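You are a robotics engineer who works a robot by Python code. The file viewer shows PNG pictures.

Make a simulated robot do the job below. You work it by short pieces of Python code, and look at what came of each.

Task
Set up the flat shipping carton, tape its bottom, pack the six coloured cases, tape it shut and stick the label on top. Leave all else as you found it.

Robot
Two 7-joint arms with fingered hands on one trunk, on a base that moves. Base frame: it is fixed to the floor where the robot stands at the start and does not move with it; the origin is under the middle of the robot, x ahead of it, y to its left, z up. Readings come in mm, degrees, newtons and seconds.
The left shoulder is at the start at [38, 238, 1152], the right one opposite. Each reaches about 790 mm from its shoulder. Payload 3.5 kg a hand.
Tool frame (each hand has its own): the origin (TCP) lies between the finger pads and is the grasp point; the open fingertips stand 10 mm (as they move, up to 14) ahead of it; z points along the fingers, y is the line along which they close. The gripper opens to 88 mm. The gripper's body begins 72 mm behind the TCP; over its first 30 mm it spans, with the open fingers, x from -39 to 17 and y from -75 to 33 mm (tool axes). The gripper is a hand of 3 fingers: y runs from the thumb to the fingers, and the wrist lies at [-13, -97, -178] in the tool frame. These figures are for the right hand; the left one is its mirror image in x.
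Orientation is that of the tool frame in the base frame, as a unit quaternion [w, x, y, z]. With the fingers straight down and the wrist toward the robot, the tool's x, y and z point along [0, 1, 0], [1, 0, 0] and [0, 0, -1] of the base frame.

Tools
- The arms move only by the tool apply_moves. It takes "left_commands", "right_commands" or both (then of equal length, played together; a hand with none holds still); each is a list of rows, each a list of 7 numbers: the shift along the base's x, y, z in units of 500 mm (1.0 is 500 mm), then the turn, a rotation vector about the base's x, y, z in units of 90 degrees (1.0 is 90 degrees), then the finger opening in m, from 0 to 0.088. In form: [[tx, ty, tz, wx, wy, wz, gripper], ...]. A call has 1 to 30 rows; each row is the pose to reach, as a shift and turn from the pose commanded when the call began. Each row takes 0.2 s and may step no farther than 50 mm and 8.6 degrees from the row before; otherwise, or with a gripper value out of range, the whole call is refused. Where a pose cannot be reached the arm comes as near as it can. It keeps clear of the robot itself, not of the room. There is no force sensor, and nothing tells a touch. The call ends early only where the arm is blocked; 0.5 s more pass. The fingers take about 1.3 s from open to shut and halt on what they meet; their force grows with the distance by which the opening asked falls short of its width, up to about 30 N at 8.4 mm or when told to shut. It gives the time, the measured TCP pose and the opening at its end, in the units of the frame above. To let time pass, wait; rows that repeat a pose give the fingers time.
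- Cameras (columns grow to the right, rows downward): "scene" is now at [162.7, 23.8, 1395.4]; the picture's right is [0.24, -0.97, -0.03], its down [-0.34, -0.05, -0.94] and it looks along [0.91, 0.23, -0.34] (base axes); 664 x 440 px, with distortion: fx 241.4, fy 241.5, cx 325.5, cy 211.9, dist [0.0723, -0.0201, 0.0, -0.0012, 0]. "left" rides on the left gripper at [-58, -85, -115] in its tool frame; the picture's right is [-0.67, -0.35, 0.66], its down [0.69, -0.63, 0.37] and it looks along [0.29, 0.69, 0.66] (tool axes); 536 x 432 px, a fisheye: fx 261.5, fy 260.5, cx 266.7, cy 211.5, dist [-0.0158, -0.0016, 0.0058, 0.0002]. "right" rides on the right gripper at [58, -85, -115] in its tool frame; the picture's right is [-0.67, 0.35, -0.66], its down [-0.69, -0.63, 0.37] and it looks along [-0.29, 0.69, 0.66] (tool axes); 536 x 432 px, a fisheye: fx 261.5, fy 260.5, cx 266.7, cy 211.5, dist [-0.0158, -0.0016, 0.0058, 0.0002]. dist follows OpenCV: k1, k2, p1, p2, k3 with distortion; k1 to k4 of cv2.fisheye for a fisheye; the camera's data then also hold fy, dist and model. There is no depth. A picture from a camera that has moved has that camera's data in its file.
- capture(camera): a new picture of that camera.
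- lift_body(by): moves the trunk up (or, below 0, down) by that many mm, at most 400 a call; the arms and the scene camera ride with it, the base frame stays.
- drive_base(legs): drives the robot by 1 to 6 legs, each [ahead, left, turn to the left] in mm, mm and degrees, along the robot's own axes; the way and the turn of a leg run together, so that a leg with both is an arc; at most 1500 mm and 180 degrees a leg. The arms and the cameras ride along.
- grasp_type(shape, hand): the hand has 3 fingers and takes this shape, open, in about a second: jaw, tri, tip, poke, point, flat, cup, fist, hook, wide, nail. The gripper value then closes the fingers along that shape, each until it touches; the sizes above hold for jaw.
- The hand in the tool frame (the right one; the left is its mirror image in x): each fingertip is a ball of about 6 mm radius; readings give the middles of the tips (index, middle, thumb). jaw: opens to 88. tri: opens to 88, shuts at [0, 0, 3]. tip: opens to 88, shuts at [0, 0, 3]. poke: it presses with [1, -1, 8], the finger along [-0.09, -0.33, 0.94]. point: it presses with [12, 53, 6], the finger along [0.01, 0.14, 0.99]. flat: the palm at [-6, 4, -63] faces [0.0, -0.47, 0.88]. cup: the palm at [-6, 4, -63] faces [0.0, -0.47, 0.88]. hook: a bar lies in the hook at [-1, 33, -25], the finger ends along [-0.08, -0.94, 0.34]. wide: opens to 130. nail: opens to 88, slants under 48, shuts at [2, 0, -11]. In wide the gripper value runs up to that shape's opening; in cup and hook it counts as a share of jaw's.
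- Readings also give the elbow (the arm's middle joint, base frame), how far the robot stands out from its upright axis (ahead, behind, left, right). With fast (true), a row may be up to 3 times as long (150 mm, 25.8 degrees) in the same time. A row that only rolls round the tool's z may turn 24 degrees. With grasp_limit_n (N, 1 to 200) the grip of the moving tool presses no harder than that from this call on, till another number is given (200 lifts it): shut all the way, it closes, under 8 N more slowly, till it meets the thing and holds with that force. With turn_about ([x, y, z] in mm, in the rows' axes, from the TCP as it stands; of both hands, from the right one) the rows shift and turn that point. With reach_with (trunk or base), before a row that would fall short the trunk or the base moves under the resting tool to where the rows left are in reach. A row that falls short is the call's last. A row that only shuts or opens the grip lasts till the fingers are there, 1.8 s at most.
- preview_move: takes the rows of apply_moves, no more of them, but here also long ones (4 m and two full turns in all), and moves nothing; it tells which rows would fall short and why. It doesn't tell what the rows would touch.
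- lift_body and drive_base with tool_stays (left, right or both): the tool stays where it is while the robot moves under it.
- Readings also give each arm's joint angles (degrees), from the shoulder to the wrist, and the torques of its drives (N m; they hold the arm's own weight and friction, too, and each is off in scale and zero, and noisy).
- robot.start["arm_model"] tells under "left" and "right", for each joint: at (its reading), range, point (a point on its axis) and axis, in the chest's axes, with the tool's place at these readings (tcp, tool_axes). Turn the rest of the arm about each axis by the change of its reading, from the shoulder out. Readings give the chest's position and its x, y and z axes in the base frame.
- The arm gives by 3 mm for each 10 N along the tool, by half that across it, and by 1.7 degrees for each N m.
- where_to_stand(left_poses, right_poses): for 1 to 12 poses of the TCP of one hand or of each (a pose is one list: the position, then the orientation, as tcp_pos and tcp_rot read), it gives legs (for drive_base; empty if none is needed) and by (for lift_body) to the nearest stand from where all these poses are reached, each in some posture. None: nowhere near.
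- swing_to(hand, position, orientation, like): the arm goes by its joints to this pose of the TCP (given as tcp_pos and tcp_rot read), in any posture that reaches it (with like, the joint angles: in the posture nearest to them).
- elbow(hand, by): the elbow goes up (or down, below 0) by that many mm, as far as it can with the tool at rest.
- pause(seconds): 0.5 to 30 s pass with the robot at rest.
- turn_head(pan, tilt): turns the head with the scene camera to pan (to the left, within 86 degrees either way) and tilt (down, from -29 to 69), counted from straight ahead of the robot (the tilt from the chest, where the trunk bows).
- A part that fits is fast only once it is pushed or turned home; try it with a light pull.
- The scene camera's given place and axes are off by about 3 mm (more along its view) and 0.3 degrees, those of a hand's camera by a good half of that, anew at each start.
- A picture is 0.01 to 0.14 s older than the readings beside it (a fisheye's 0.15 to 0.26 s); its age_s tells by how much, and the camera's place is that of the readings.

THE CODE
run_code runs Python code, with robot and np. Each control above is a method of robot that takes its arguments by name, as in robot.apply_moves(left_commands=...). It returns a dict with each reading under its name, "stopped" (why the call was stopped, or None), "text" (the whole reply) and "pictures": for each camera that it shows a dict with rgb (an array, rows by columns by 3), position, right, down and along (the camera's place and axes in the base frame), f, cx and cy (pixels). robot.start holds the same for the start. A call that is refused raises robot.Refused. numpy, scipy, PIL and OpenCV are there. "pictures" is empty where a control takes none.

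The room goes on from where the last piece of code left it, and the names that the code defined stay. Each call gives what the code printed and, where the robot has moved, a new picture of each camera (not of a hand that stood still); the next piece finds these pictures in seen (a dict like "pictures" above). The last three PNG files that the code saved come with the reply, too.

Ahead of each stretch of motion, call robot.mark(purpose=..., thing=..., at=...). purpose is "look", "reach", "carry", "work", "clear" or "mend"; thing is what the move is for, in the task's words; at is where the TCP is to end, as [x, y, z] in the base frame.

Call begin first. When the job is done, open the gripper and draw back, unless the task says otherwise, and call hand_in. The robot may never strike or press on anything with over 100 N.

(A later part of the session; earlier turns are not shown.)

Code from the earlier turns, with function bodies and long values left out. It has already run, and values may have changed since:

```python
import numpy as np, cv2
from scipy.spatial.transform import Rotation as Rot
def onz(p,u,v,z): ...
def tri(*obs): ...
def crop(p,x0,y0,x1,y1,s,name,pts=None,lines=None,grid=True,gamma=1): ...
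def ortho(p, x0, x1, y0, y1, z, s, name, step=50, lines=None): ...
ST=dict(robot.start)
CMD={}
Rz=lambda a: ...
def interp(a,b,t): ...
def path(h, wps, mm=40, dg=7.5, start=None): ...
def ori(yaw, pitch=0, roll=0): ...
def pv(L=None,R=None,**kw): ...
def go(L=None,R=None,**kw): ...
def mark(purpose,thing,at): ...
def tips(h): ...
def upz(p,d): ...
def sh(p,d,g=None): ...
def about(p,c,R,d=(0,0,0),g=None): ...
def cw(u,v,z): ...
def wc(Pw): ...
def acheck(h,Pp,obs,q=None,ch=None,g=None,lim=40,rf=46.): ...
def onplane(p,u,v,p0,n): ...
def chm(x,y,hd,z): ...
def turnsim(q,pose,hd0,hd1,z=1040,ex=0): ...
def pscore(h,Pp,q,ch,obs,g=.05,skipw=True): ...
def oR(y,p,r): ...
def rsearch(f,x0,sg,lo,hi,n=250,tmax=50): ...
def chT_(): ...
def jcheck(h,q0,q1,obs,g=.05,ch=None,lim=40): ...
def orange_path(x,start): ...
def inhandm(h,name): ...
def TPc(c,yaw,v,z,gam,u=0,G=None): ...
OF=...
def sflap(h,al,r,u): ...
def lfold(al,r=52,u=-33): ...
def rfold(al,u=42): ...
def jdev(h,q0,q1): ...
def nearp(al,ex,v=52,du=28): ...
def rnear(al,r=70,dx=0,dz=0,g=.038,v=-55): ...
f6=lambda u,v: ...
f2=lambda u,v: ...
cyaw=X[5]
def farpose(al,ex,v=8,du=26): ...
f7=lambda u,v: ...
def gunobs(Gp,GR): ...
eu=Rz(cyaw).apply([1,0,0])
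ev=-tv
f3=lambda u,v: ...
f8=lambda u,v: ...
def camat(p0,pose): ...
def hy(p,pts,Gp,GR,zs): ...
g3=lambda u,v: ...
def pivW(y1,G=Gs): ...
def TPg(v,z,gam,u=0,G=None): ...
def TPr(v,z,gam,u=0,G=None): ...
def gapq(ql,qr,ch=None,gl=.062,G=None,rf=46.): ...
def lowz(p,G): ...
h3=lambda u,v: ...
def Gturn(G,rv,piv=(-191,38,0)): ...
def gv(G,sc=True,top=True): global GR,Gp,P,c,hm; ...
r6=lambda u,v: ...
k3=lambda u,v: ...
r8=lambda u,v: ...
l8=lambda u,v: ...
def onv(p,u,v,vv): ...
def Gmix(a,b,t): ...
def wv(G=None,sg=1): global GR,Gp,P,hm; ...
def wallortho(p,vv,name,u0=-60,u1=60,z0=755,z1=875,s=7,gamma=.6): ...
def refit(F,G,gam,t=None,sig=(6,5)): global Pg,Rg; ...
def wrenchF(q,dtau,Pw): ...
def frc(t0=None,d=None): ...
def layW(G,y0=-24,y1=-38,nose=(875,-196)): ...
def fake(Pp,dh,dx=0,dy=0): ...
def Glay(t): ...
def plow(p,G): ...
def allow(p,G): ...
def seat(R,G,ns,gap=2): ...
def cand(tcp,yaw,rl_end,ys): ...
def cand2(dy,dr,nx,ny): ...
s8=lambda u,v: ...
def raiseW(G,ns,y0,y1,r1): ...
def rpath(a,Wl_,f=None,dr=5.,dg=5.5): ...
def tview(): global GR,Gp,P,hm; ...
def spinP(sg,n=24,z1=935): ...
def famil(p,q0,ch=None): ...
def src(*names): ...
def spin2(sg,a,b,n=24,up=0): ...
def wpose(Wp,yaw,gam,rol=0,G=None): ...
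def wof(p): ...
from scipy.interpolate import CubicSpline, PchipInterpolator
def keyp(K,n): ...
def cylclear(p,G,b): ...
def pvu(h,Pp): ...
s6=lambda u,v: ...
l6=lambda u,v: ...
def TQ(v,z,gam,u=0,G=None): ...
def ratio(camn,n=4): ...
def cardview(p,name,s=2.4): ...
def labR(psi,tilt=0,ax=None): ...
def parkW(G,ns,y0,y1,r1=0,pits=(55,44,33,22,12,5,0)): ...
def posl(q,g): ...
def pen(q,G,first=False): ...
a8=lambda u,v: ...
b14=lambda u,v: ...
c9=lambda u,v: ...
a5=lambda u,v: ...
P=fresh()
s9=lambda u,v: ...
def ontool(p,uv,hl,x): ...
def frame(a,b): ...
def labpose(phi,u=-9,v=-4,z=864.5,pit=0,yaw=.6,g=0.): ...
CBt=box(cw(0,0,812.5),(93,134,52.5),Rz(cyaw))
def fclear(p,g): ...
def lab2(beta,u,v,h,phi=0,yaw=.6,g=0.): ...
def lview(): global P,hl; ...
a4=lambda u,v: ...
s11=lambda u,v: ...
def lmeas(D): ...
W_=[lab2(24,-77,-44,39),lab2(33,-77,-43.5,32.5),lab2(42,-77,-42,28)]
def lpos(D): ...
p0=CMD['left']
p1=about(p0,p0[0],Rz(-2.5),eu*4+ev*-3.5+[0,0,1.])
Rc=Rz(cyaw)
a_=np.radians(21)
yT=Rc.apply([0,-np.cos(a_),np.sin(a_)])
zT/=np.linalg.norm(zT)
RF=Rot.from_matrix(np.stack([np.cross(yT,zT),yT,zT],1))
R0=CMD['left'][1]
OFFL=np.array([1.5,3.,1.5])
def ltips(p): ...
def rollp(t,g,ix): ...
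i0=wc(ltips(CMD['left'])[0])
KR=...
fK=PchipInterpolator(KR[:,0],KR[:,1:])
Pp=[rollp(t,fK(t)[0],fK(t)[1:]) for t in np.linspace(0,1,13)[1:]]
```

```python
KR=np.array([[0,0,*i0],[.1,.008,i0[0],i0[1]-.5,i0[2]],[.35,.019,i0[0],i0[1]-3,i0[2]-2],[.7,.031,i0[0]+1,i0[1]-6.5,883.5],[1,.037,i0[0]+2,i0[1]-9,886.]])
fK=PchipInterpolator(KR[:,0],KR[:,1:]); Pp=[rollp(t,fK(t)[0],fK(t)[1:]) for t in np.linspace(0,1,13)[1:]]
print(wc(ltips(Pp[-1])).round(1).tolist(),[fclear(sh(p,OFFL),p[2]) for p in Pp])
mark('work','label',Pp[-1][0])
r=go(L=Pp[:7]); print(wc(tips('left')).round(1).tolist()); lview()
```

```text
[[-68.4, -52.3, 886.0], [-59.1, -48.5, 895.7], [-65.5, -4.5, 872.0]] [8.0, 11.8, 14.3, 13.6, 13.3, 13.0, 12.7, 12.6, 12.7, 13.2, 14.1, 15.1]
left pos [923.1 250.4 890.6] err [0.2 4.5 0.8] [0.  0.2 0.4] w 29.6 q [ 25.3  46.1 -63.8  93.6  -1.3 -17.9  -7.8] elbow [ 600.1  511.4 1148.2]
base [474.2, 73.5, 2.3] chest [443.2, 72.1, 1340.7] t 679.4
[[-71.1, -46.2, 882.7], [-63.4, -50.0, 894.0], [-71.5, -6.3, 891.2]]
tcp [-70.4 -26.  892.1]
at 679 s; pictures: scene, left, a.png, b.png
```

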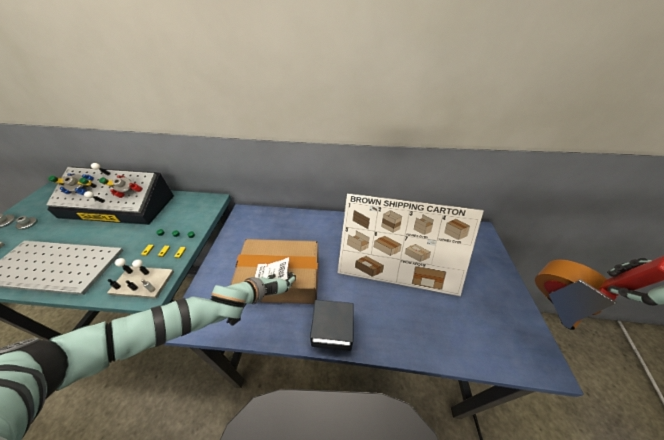

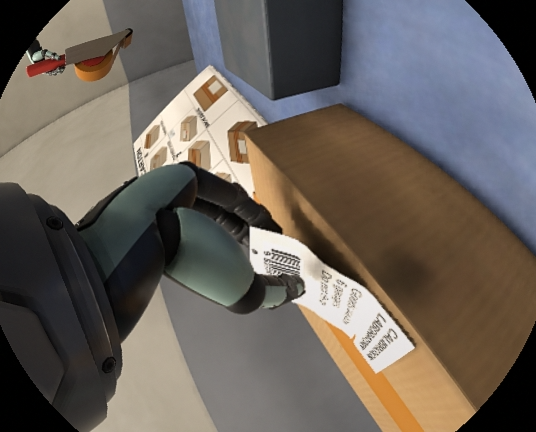

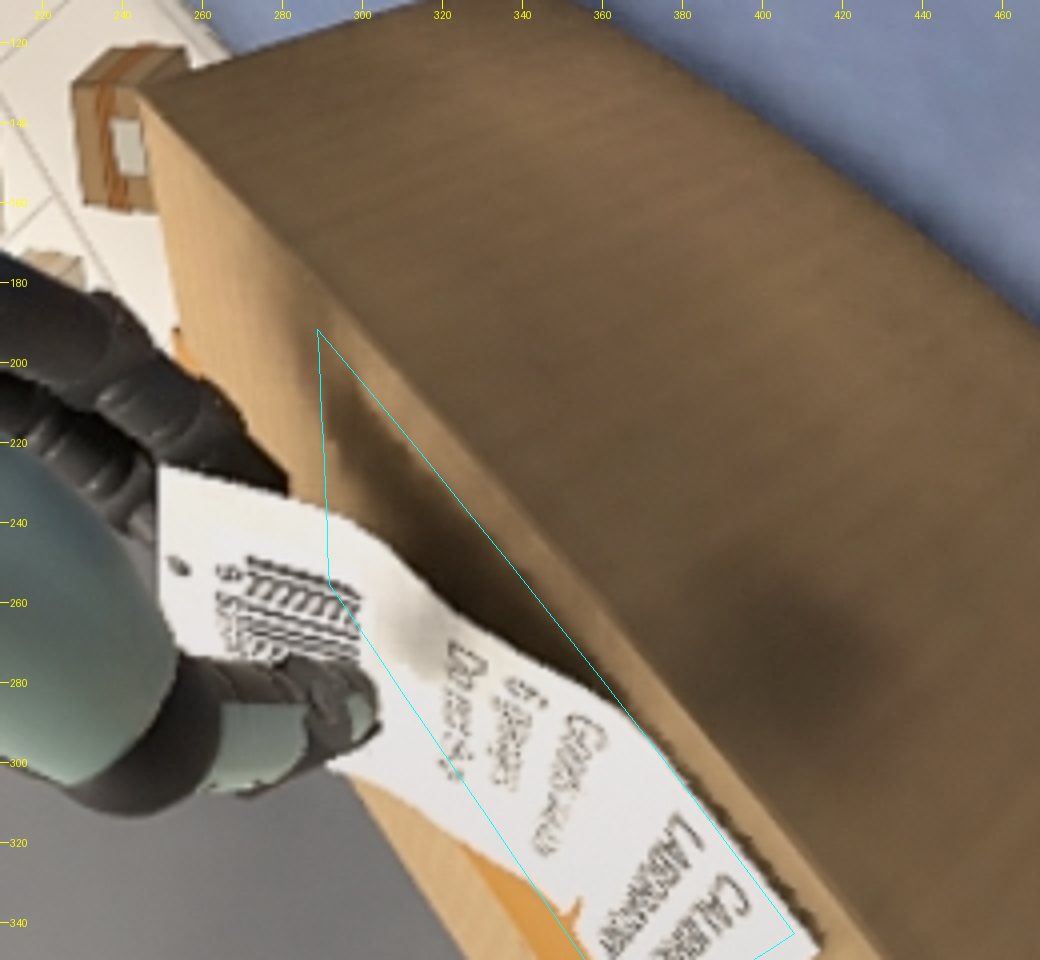

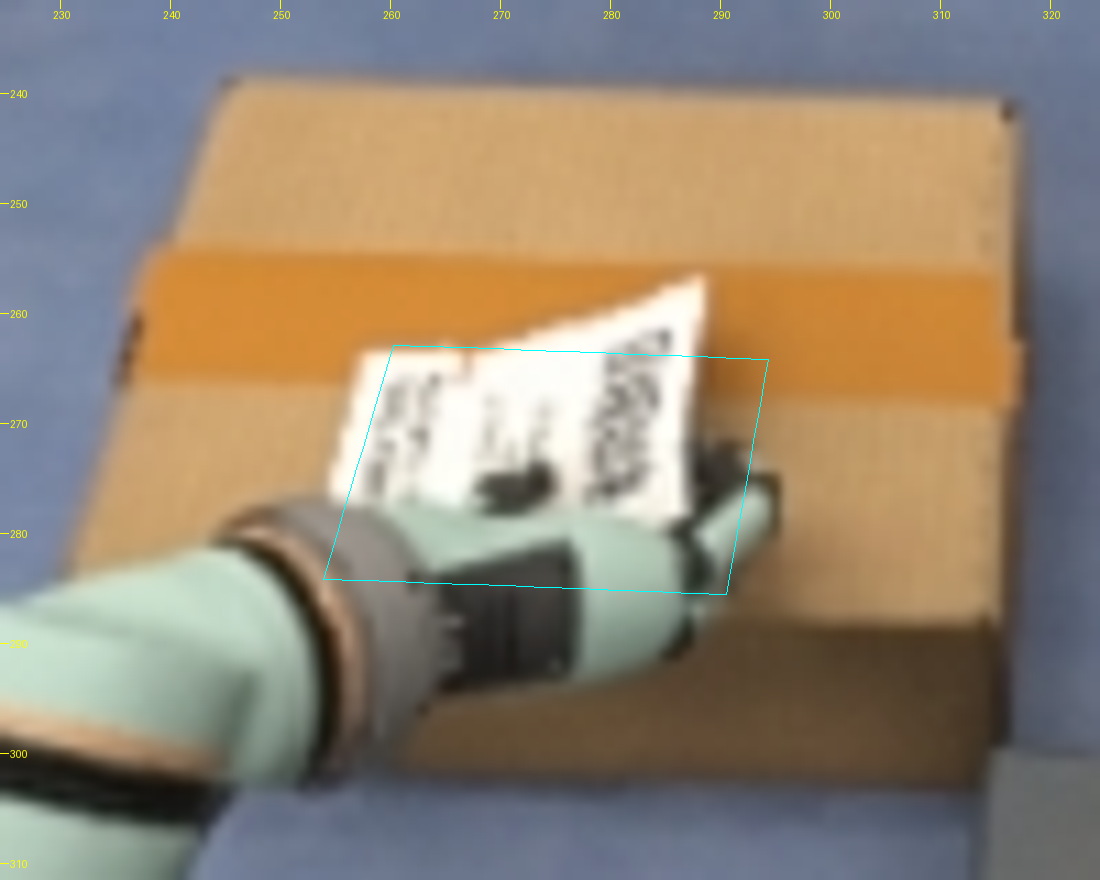

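```python
Pq=Pp[7:]+path('left',[upz(Pp[-1],-7.5)],start=Pp[-1],mm=2.6)
r=go(L=Pq); print(wc(tips('left')).round(1).tolist(),ST['left_fingertips'],ST['left_joint torques']); lview()
crop(P['left'],170,170,400,432,4,'/tmp/a.png',gamma=.8,lines=[[cw(u,v,862) for u,v in((-85.5,53),(-8.5,53),(-8.5,-61),(-85.5,-61),(-85.5,53))]])
```

```text
left pos [926.1 250.7 878.8] err [0.2 2.6 5.3] [ 0.1 -0.4  0.3] w 36.1 q [ 22.1  42.6 -58.1  75.2  -5.5  24.7 -11.6] elbow [ 592.4  498.6 1128.4]
base [474.1, 73.5, 2.3] chest [441.0, 69.7, 1339.6] t 681.4
[[-68.8, -51.7, 882.4], [-59.9, -48.1, 891.5], [-63.8, -4.9, 872.4]] [[-4.1, 24.0, 3.3], [9.1, 23.9, 3.6], [4.8, -23.3, 2.3]] [4.79, 5.0, 1.27, 0.73, 0.03, -0.6, 0.31]
tcp [-69.8 -24.7 878.3]
at 681 s; pictures: scene, left, b.png, a.png
```

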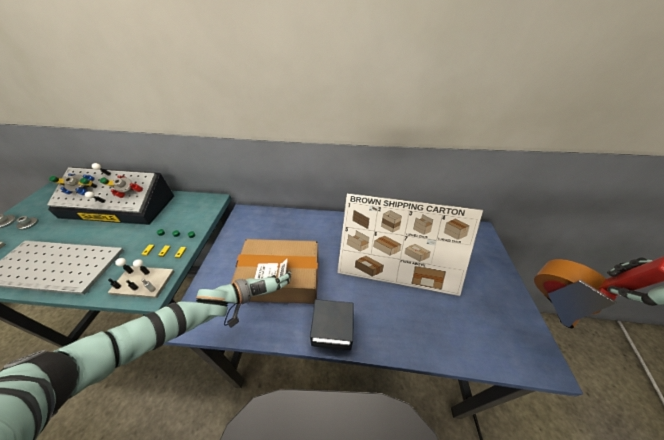

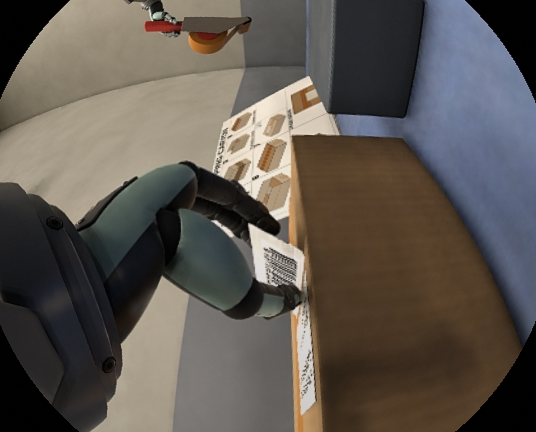

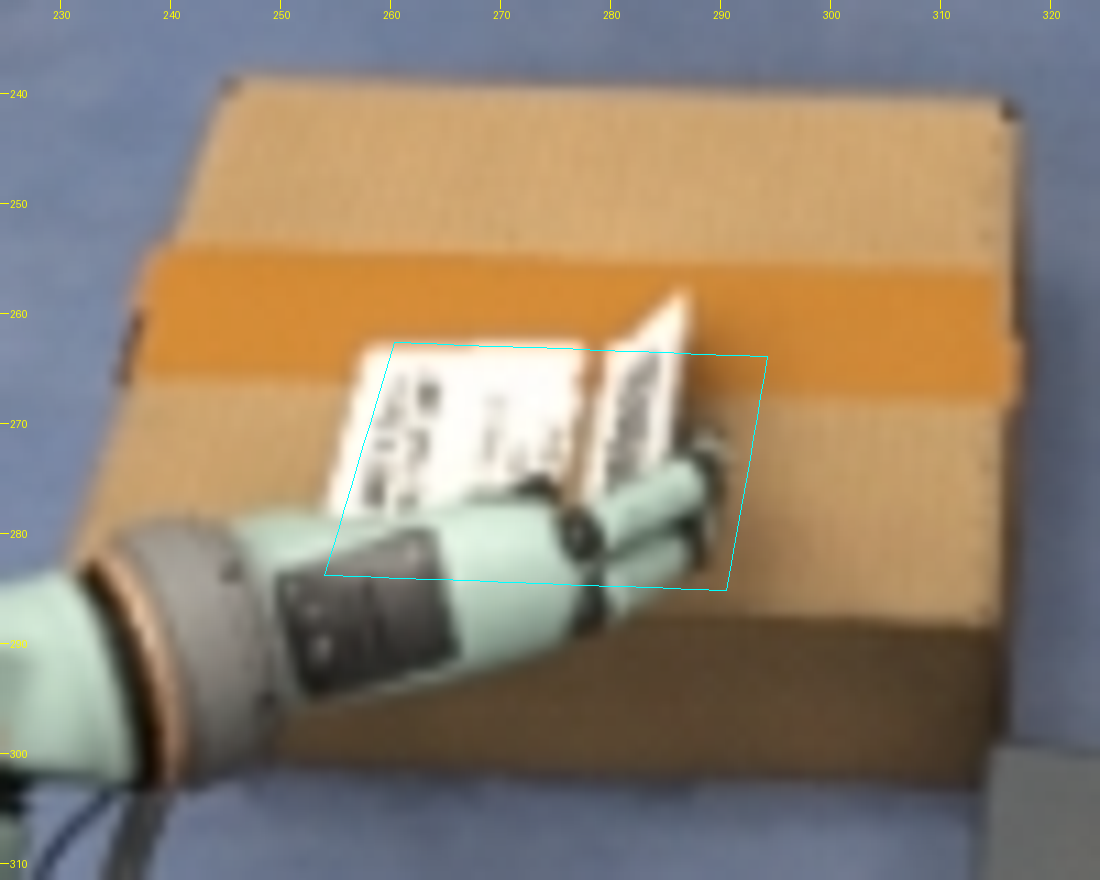

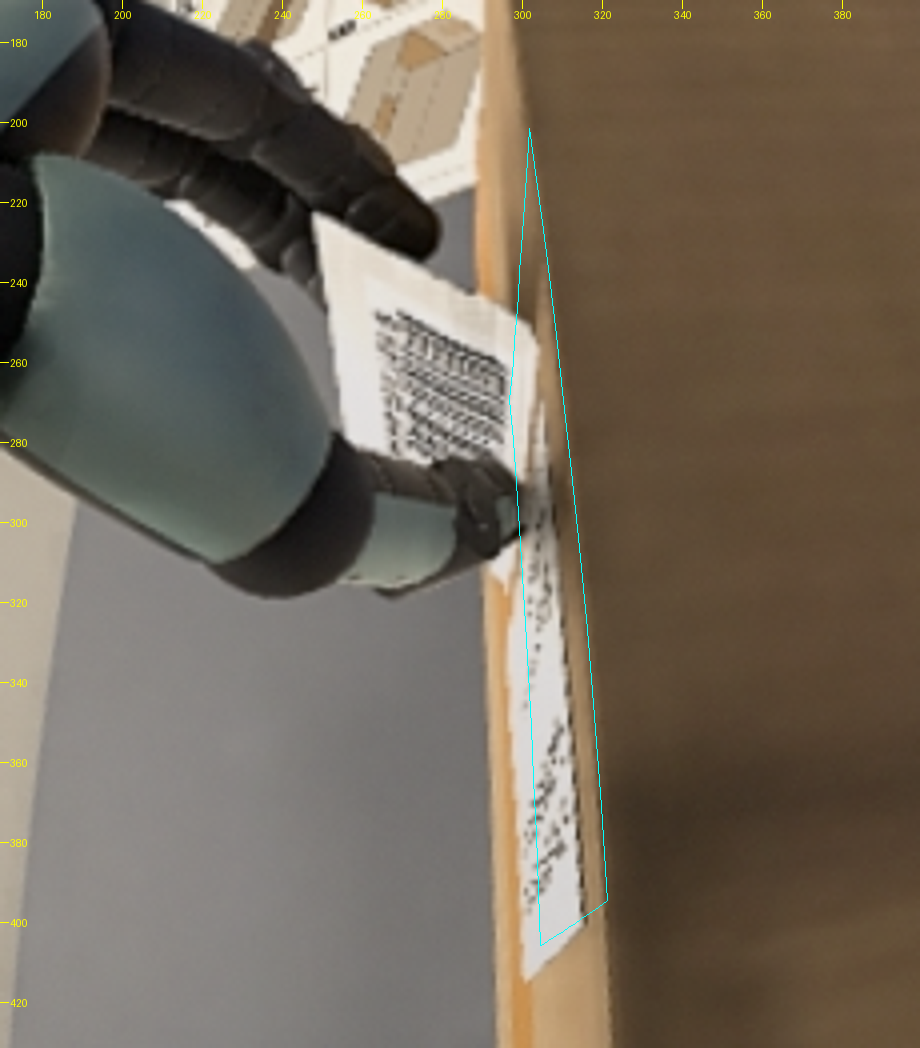

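```python
p0=CMD['left']; yT_=p0[1].apply([0,1,0])
Pq=[sh(p0,yT_*(g-.037)*500,g) for g in(.044,.051,.058,.065,.072)]
r=go(L=Pq); print(wc(tips('left')).round(1).tolist(),ST['left_fingertips'],ST['left_joint torques']); lview()
crop(P['left'],170,150,400,432,4,'/tmp/a.png',gamma=.8)
```

```text
left pos [927.3 232.  886.8] err [1.  0.2 7.1] [ 0.6 -0.7 -0.1] w 72.4 q [ 22.6  41.9 -58.3  77.9  -5.   20.8 -10.6] elbow [ 592.3  490.7 1127.6]
base [474.3, 73.4, 2.3] chest [441.4, 68.0, 1339.8] t 682.9
[[-69.3, -86.1, 895.9], [-58.6, -83.0, 906.0], [-63.5, -6.5, 872.9]] [[-4.9, 40.6, 2.6], [10.1, 41.2, 3.8], [3.3, -42.0, 2.6]] [-0.37, 8.1, -1.5, -3.25, 0.17, -1.38, 0.79]
tcp [-66.6 -45.3 886.3]
at 683 s; pictures: scene, left, b.png, a.png
```

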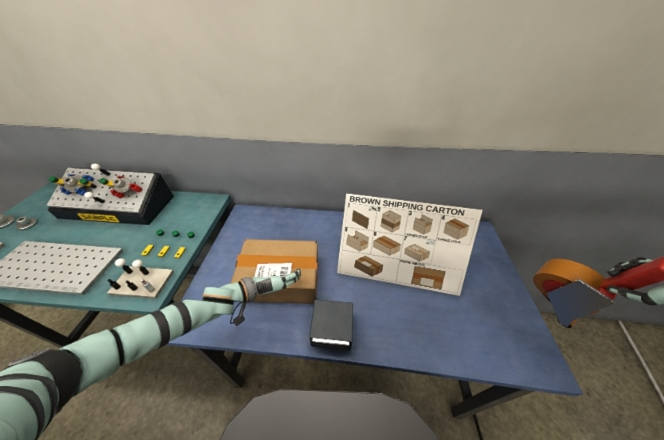

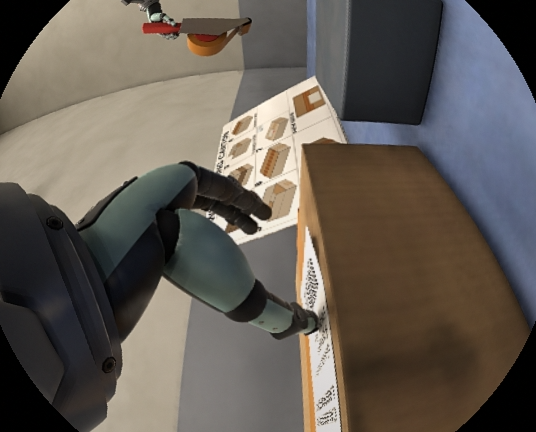

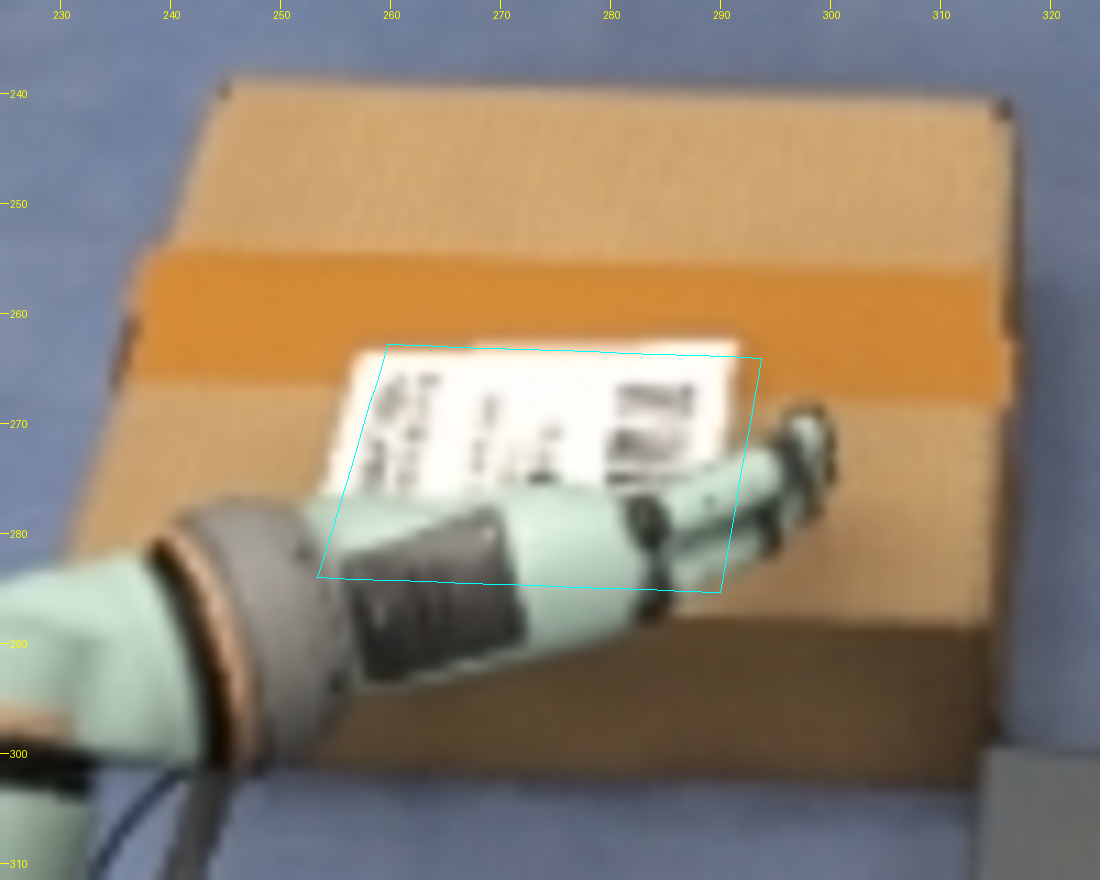

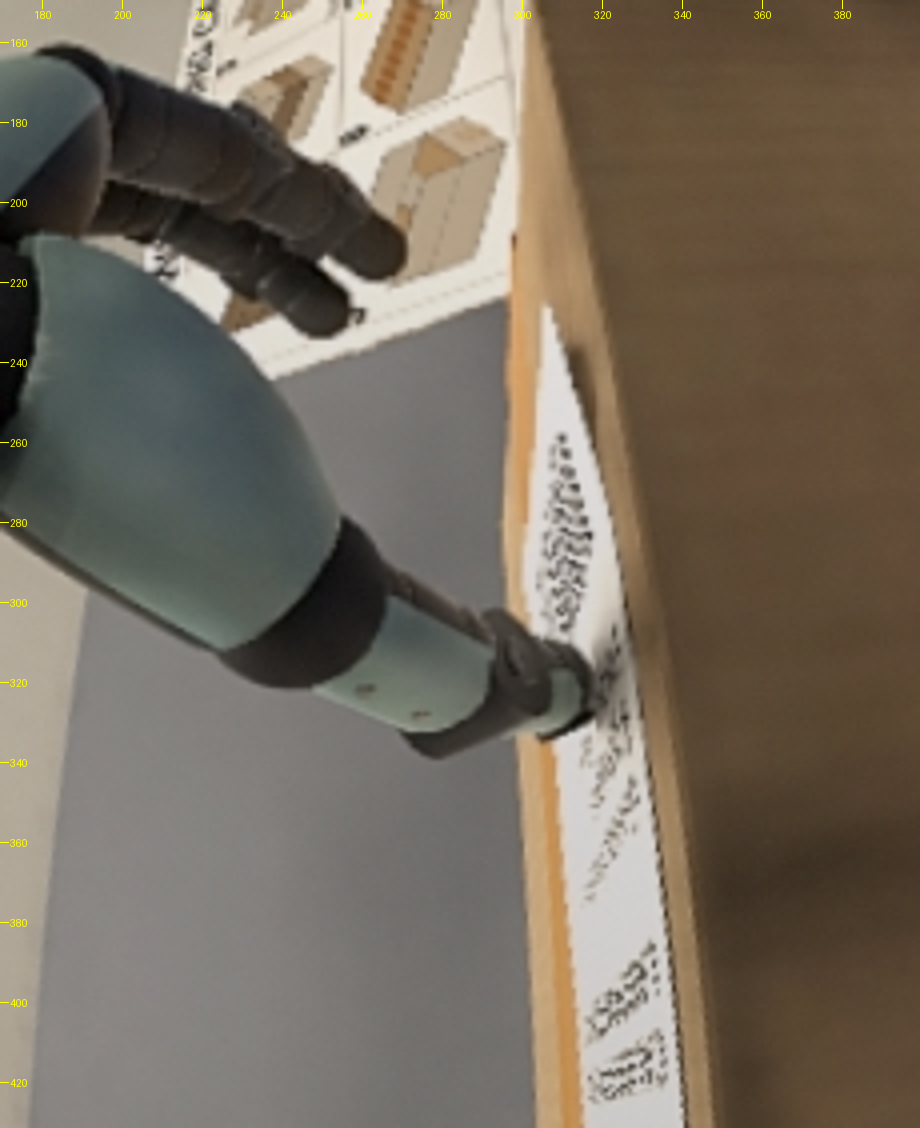

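```python
RV=ori(cyaw-90+2.5)
def LP(u,z,g,v=2.5): return [cw(u,v,z)-OFFL,RV,g]
p0=CMD['left']; a=upz(p0,20); a[2]=.064
Pq=path('left',[a+[10],LP(-29,896,.004)],dg=7.5)+path('left',[LP(-29,877,.004)+[9.5],LP(-29,871,.004)+[3]],start=LP(-29,896,.004))
print([round(float(ltips(p)[:,2].min()-6-866.5),1) for p in Pq]); acheck('left',Pq,{'table':OF['table'],'disp':OF['disp']},lim=100)
r=go(L=Pq,grasp_limit_n=200); print(wc(tips('left')).round(1).tolist(),ST['left_fingertips'],ST['left_joint torques']); lview()
```

```text
[2.7, 13.4, 15.5, 17.4, 18.9, 20.0, 20.8, 21.1, 20.5, 11.0, 1.5, -1.5, -4.5]
left n 13 err 0.002 margin 16 qend [  69.   26. -130.   36.   -5.   58.   47.] elb [ 758.  379. 1241.] {'table': (100, 'mid', 12), 'disp': (81, 'index', 0)}
left pos [966.  282.5 873.5] err [2.5 4.  4. ] [0.2 0.  0.1] w 5.5 q [  69.7   29.  -126.3   40.2   -9.9   54.6   50.3] elbow [ 761.   394.1 1246.6]
base [474.2, 73.5, 2.3] chest [443.5, 68.0, 1340.5] t 686.0
[[-32.9, -1.6, 871.7], [-19.1, -1.0, 871.7], [-28.4, 7.2, 873.7]] [[-5.1, 4.8, 1.8], [8.7, 4.9, 1.8], [-0.2, -3.7, -0.2]] [10.85, 5.85, 0.45, -2.47, -0.55, -0.62, -0.18]
tcp [-26.1   4.5 873.7]
at 686 s; pictures: scene, left, a.png, b.png
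```

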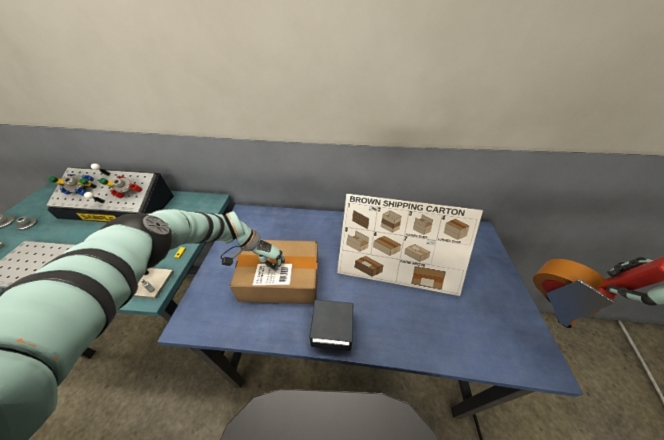

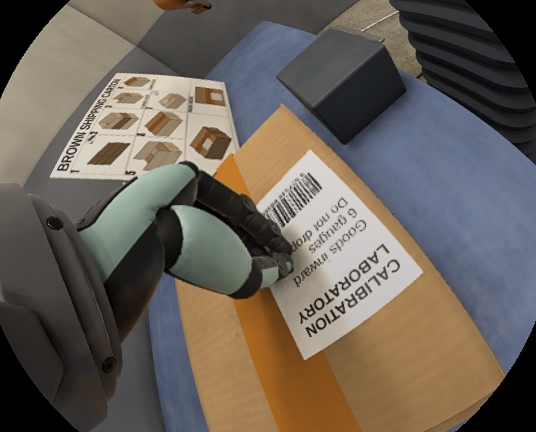

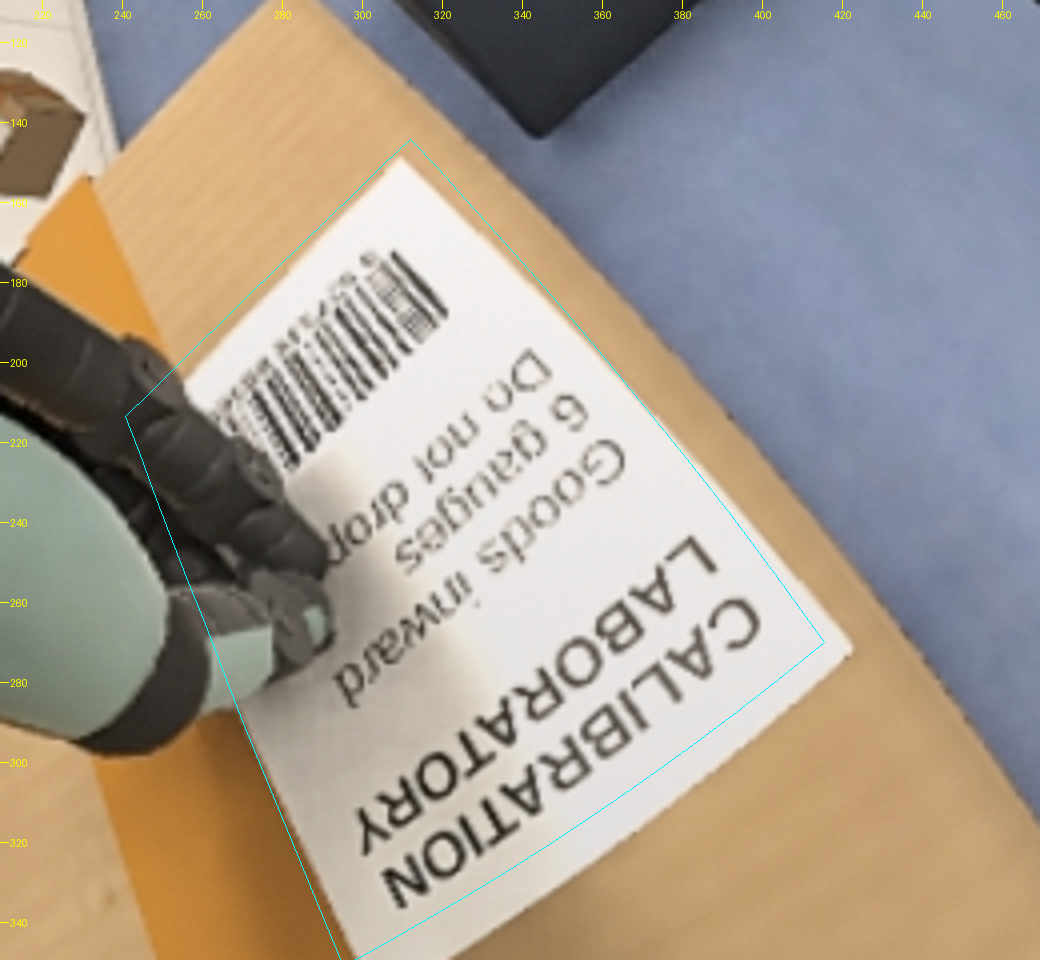

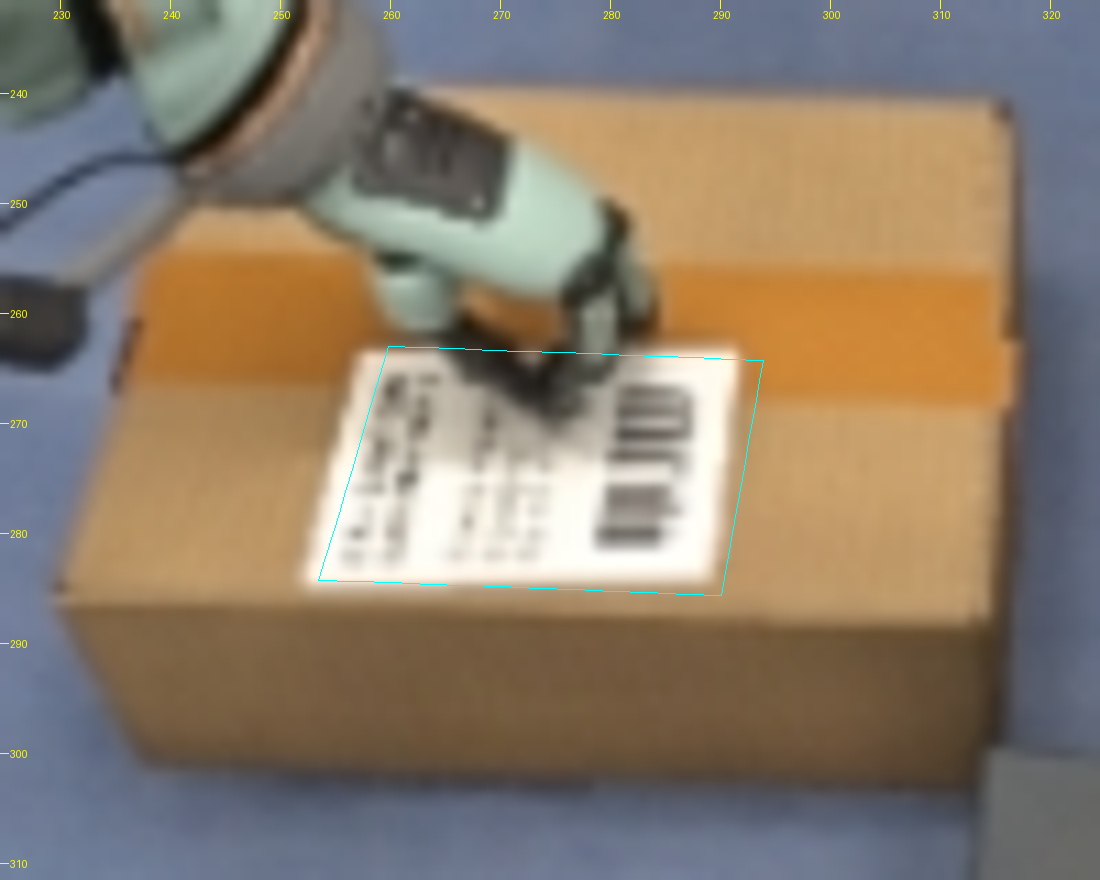

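```python
RV=Rot.from_rotvec(eu*np.radians(-1.))*ori(cyaw-90+2.5)
Pq=[LP(-29,870,g) for g in(.014,.026,.038,.05,.062,.074,.082,.082)]
r=go(L=Pq); print(wc(tips('left')).round(1).tolist(),ST['left_fingertips'],ST['left_joint torques']); lview()
```

```text
left pos [964.6 280.8 873. ] err [1.1 2.3 4.5] [-0.  -0.1  0.2] w 80.0 q [  68.7   29.  -125.3   39.    -9.7   56.    48.7] elbow [ 759.2  396.8 1246.6]
base [474.2, 73.5, 2.3] chest [442.5, 69.2, 1340.5] t 690.1
[[-31.5, -45.4, 871.6], [-17.0, -46.5, 870.2], [-32.4, 49.1, 869.1]] [[-4.3, 47.0, 2.2], [10.1, 48.8, 3.7], [-0.7, -47.4, 3.0]] [10.34, 3.95, 0.67, -1.47, -0.48, -0.43, -0.05]
tcp [-26.4   2.8 873.2]
at 690 s; pictures: scene, left, a.png, b.png
```

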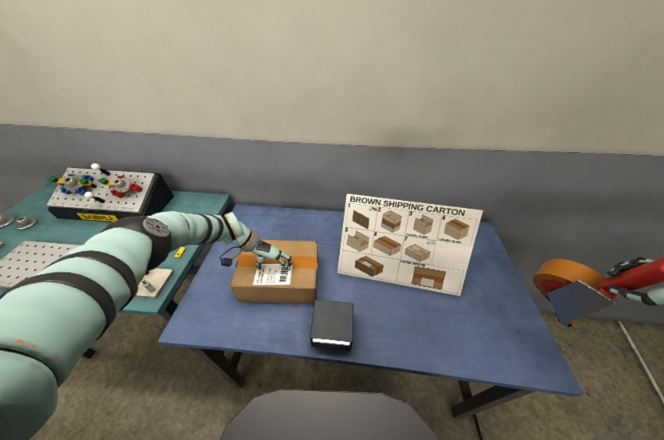

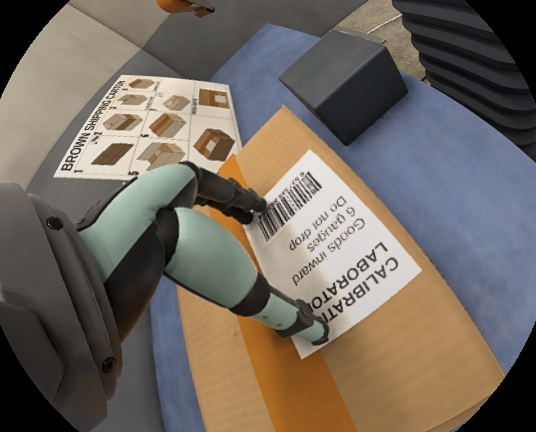

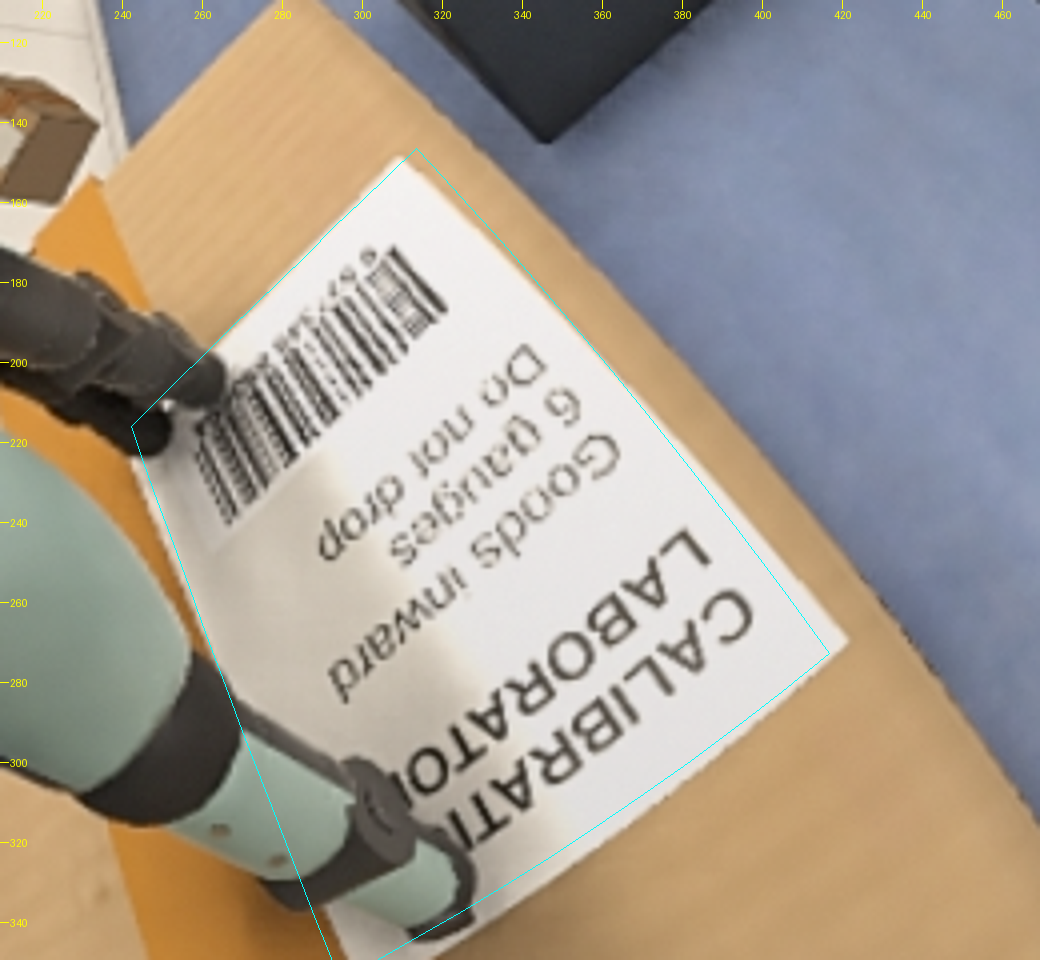

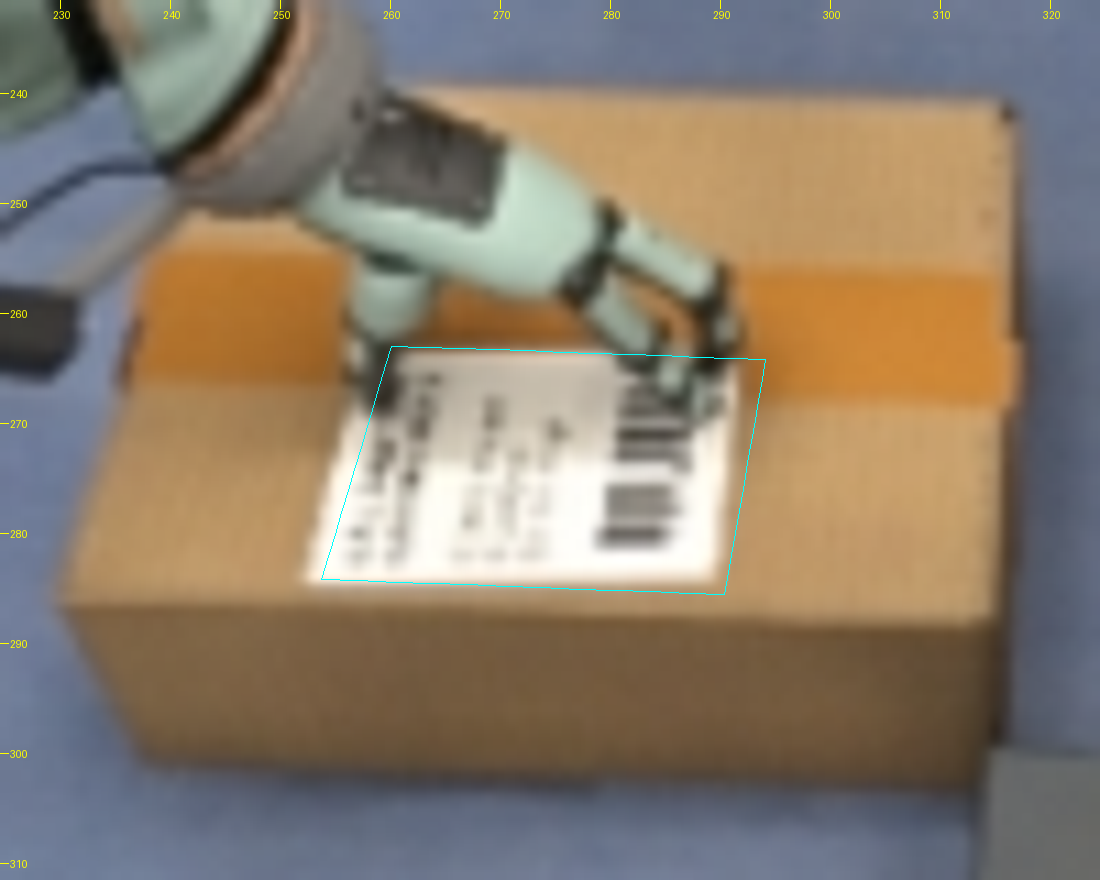

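```python
P1=P
Pq=[LP(-29,867,.082),LP(-29,867,.082),LP(-30,880,.082),LP(-38,888,.05),LP(-50,889,.024),LP(-61,887,.008,v=10),LP(-64,879,.006,v=18),LP(-64,874,.006,v=20),LP(-64,871,.006,v=20),LP(-64,871,.006,v=14),LP(-64,871,.006,v=8),LP(-64,870.5,.006,v=2.5)]
r=go(L=Pq); print(wc(tips('left')).round(1).tolist(),ST['left_fingertips'],ST['left_joint torques']); lview()
```

```text
left pos [930.8 280.5 872.9] err [2.2 2.8 3.9] [0.4 0.  0.1] w 6.0 q [  71.2   36.4 -124.4   57.1   -8.2   43.3   51.3] elbow [ 758.1  429.  1271.3]
base [474.2, 73.5, 2.3] chest [443.4, 69.9, 1340.8] t 693.0
[[-68.6, 0.9, 871.2], [-54.4, -0.9, 871.8], [-62.7, 6.4, 874.8]] [[-5.4, 1.1, 1.7], [8.7, 3.5, 1.1], [0.7, -4.1, -1.9]] [10.11, 2.79, 1.7, -0.79, -0.1, -0.11, 0.0]
tcp [-62.3   6.2 872.3]
at 693 s; pictures: scene, left, a.png, b.png
```

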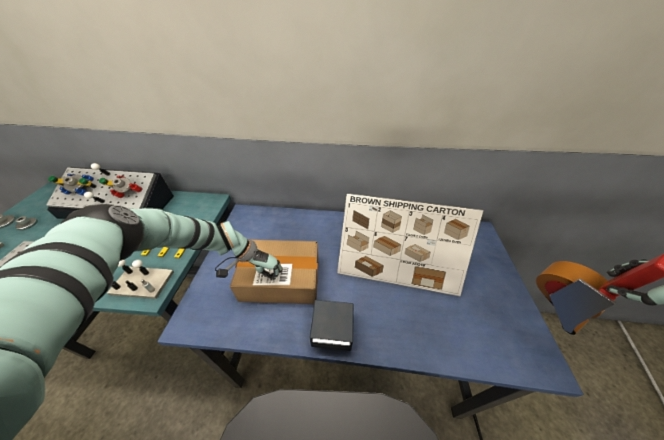

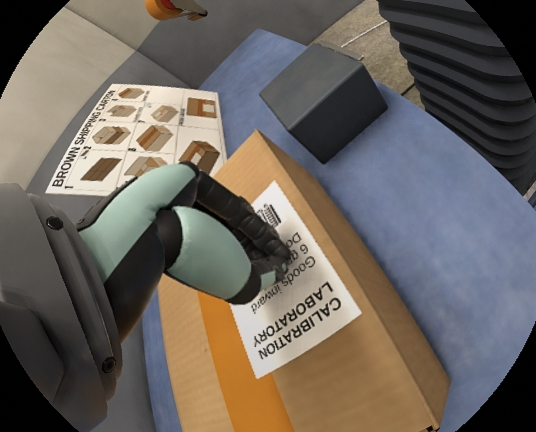

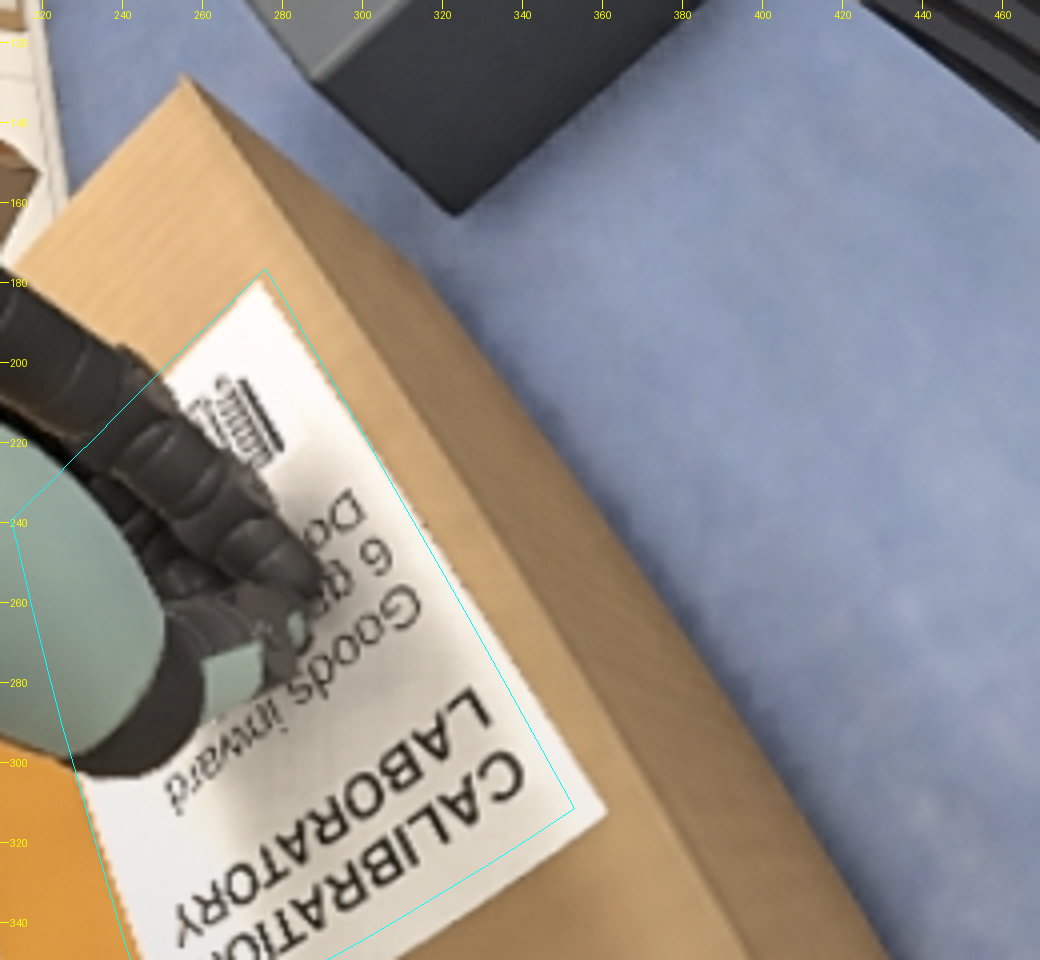

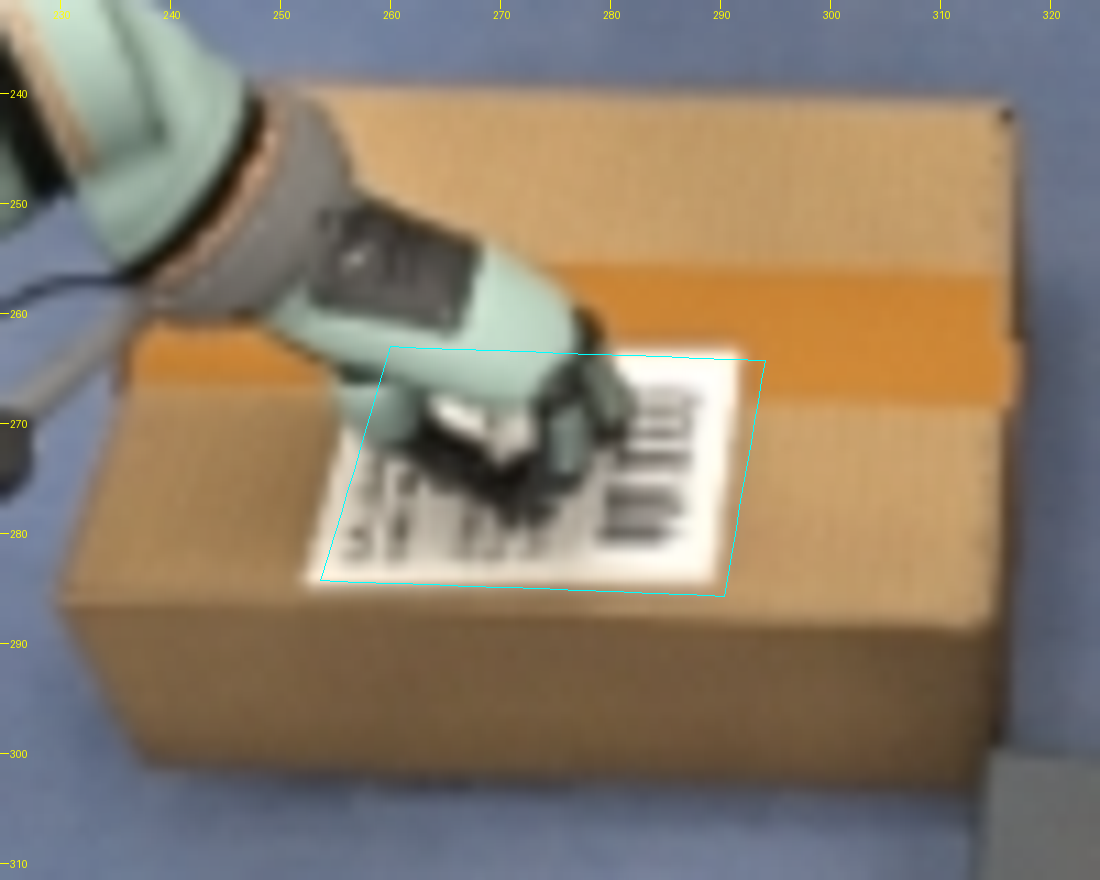

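```python
Pq=[LP(-64,869.5,g,v=2.5+.01*i) for i,g in enumerate((.018,.034,.05,.066,.082))]+[LP(-64,866.5,.082),LP(-64,866.5,.082)]
r=go(L=Pq); print(wc(tips('left')).round(1).tolist(),ST['left_joint torques'])
Lr=[np.array([760,400,1075.]),ori(-50,25),.082]
mark('clear','label',Lr[0])
Pq=path('left',[LP(-65,884,.082)+[9],[np.array([895,300,950.]),ori(-76,8),.082,30],Lr],mm=40,dg=7); Q=acheck('left',Pq[2:],{**OF,'carton':CBt},lim=60)
r=go(L=Pq); lview()
ortho(P['left'],880,1110,125,435,865.5,3.4,'/tmp/a.png',step=20)
```

```text
left pos [930.8 280.1 873.9] err [2.2 2.4 8.9] [ 0.4 -0.1  0.2] w 81.1 q [  71.1   36.3 -124.3   56.8   -8.2   43.4   51.2] elbow [ 758.1  429.  1271.3]
base [474.2, 73.4, 2.3] chest [441.1, 67.7, 1340.6] t 696.9
[[-64.9, -39.1, 869.4], [-51.7, -47.3, 871.6], [-64.7, 43.6, 870.4]] [6.52, 2.21, -0.58, -0.39, -0.8, -0.83, -0.22]
left n 9 err 0.0 margin 20 qend [ 47. 106. -95. 124.  26.  30.  23.] elb [ 493.  602. 1415.] {'carton': (29, 'thumb', 0)}
left pos [ 762.1  402.4 1076. ] err [2.1 2.4 1. ] [0.3 0.2 0.3] w 81.1 q [ 48.4 107.4 -95.7 125.1  26.8  28.3  23.1] elbow [ 492.6  609.  1417.1]
base [474.2, 73.5, 2.3] chest [442.9, 72.0, 1341.3] t 699.7
tcp [-230.   130.4 1075.2]
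at 700 s; pictures: scene, left, b.png, a.png
```

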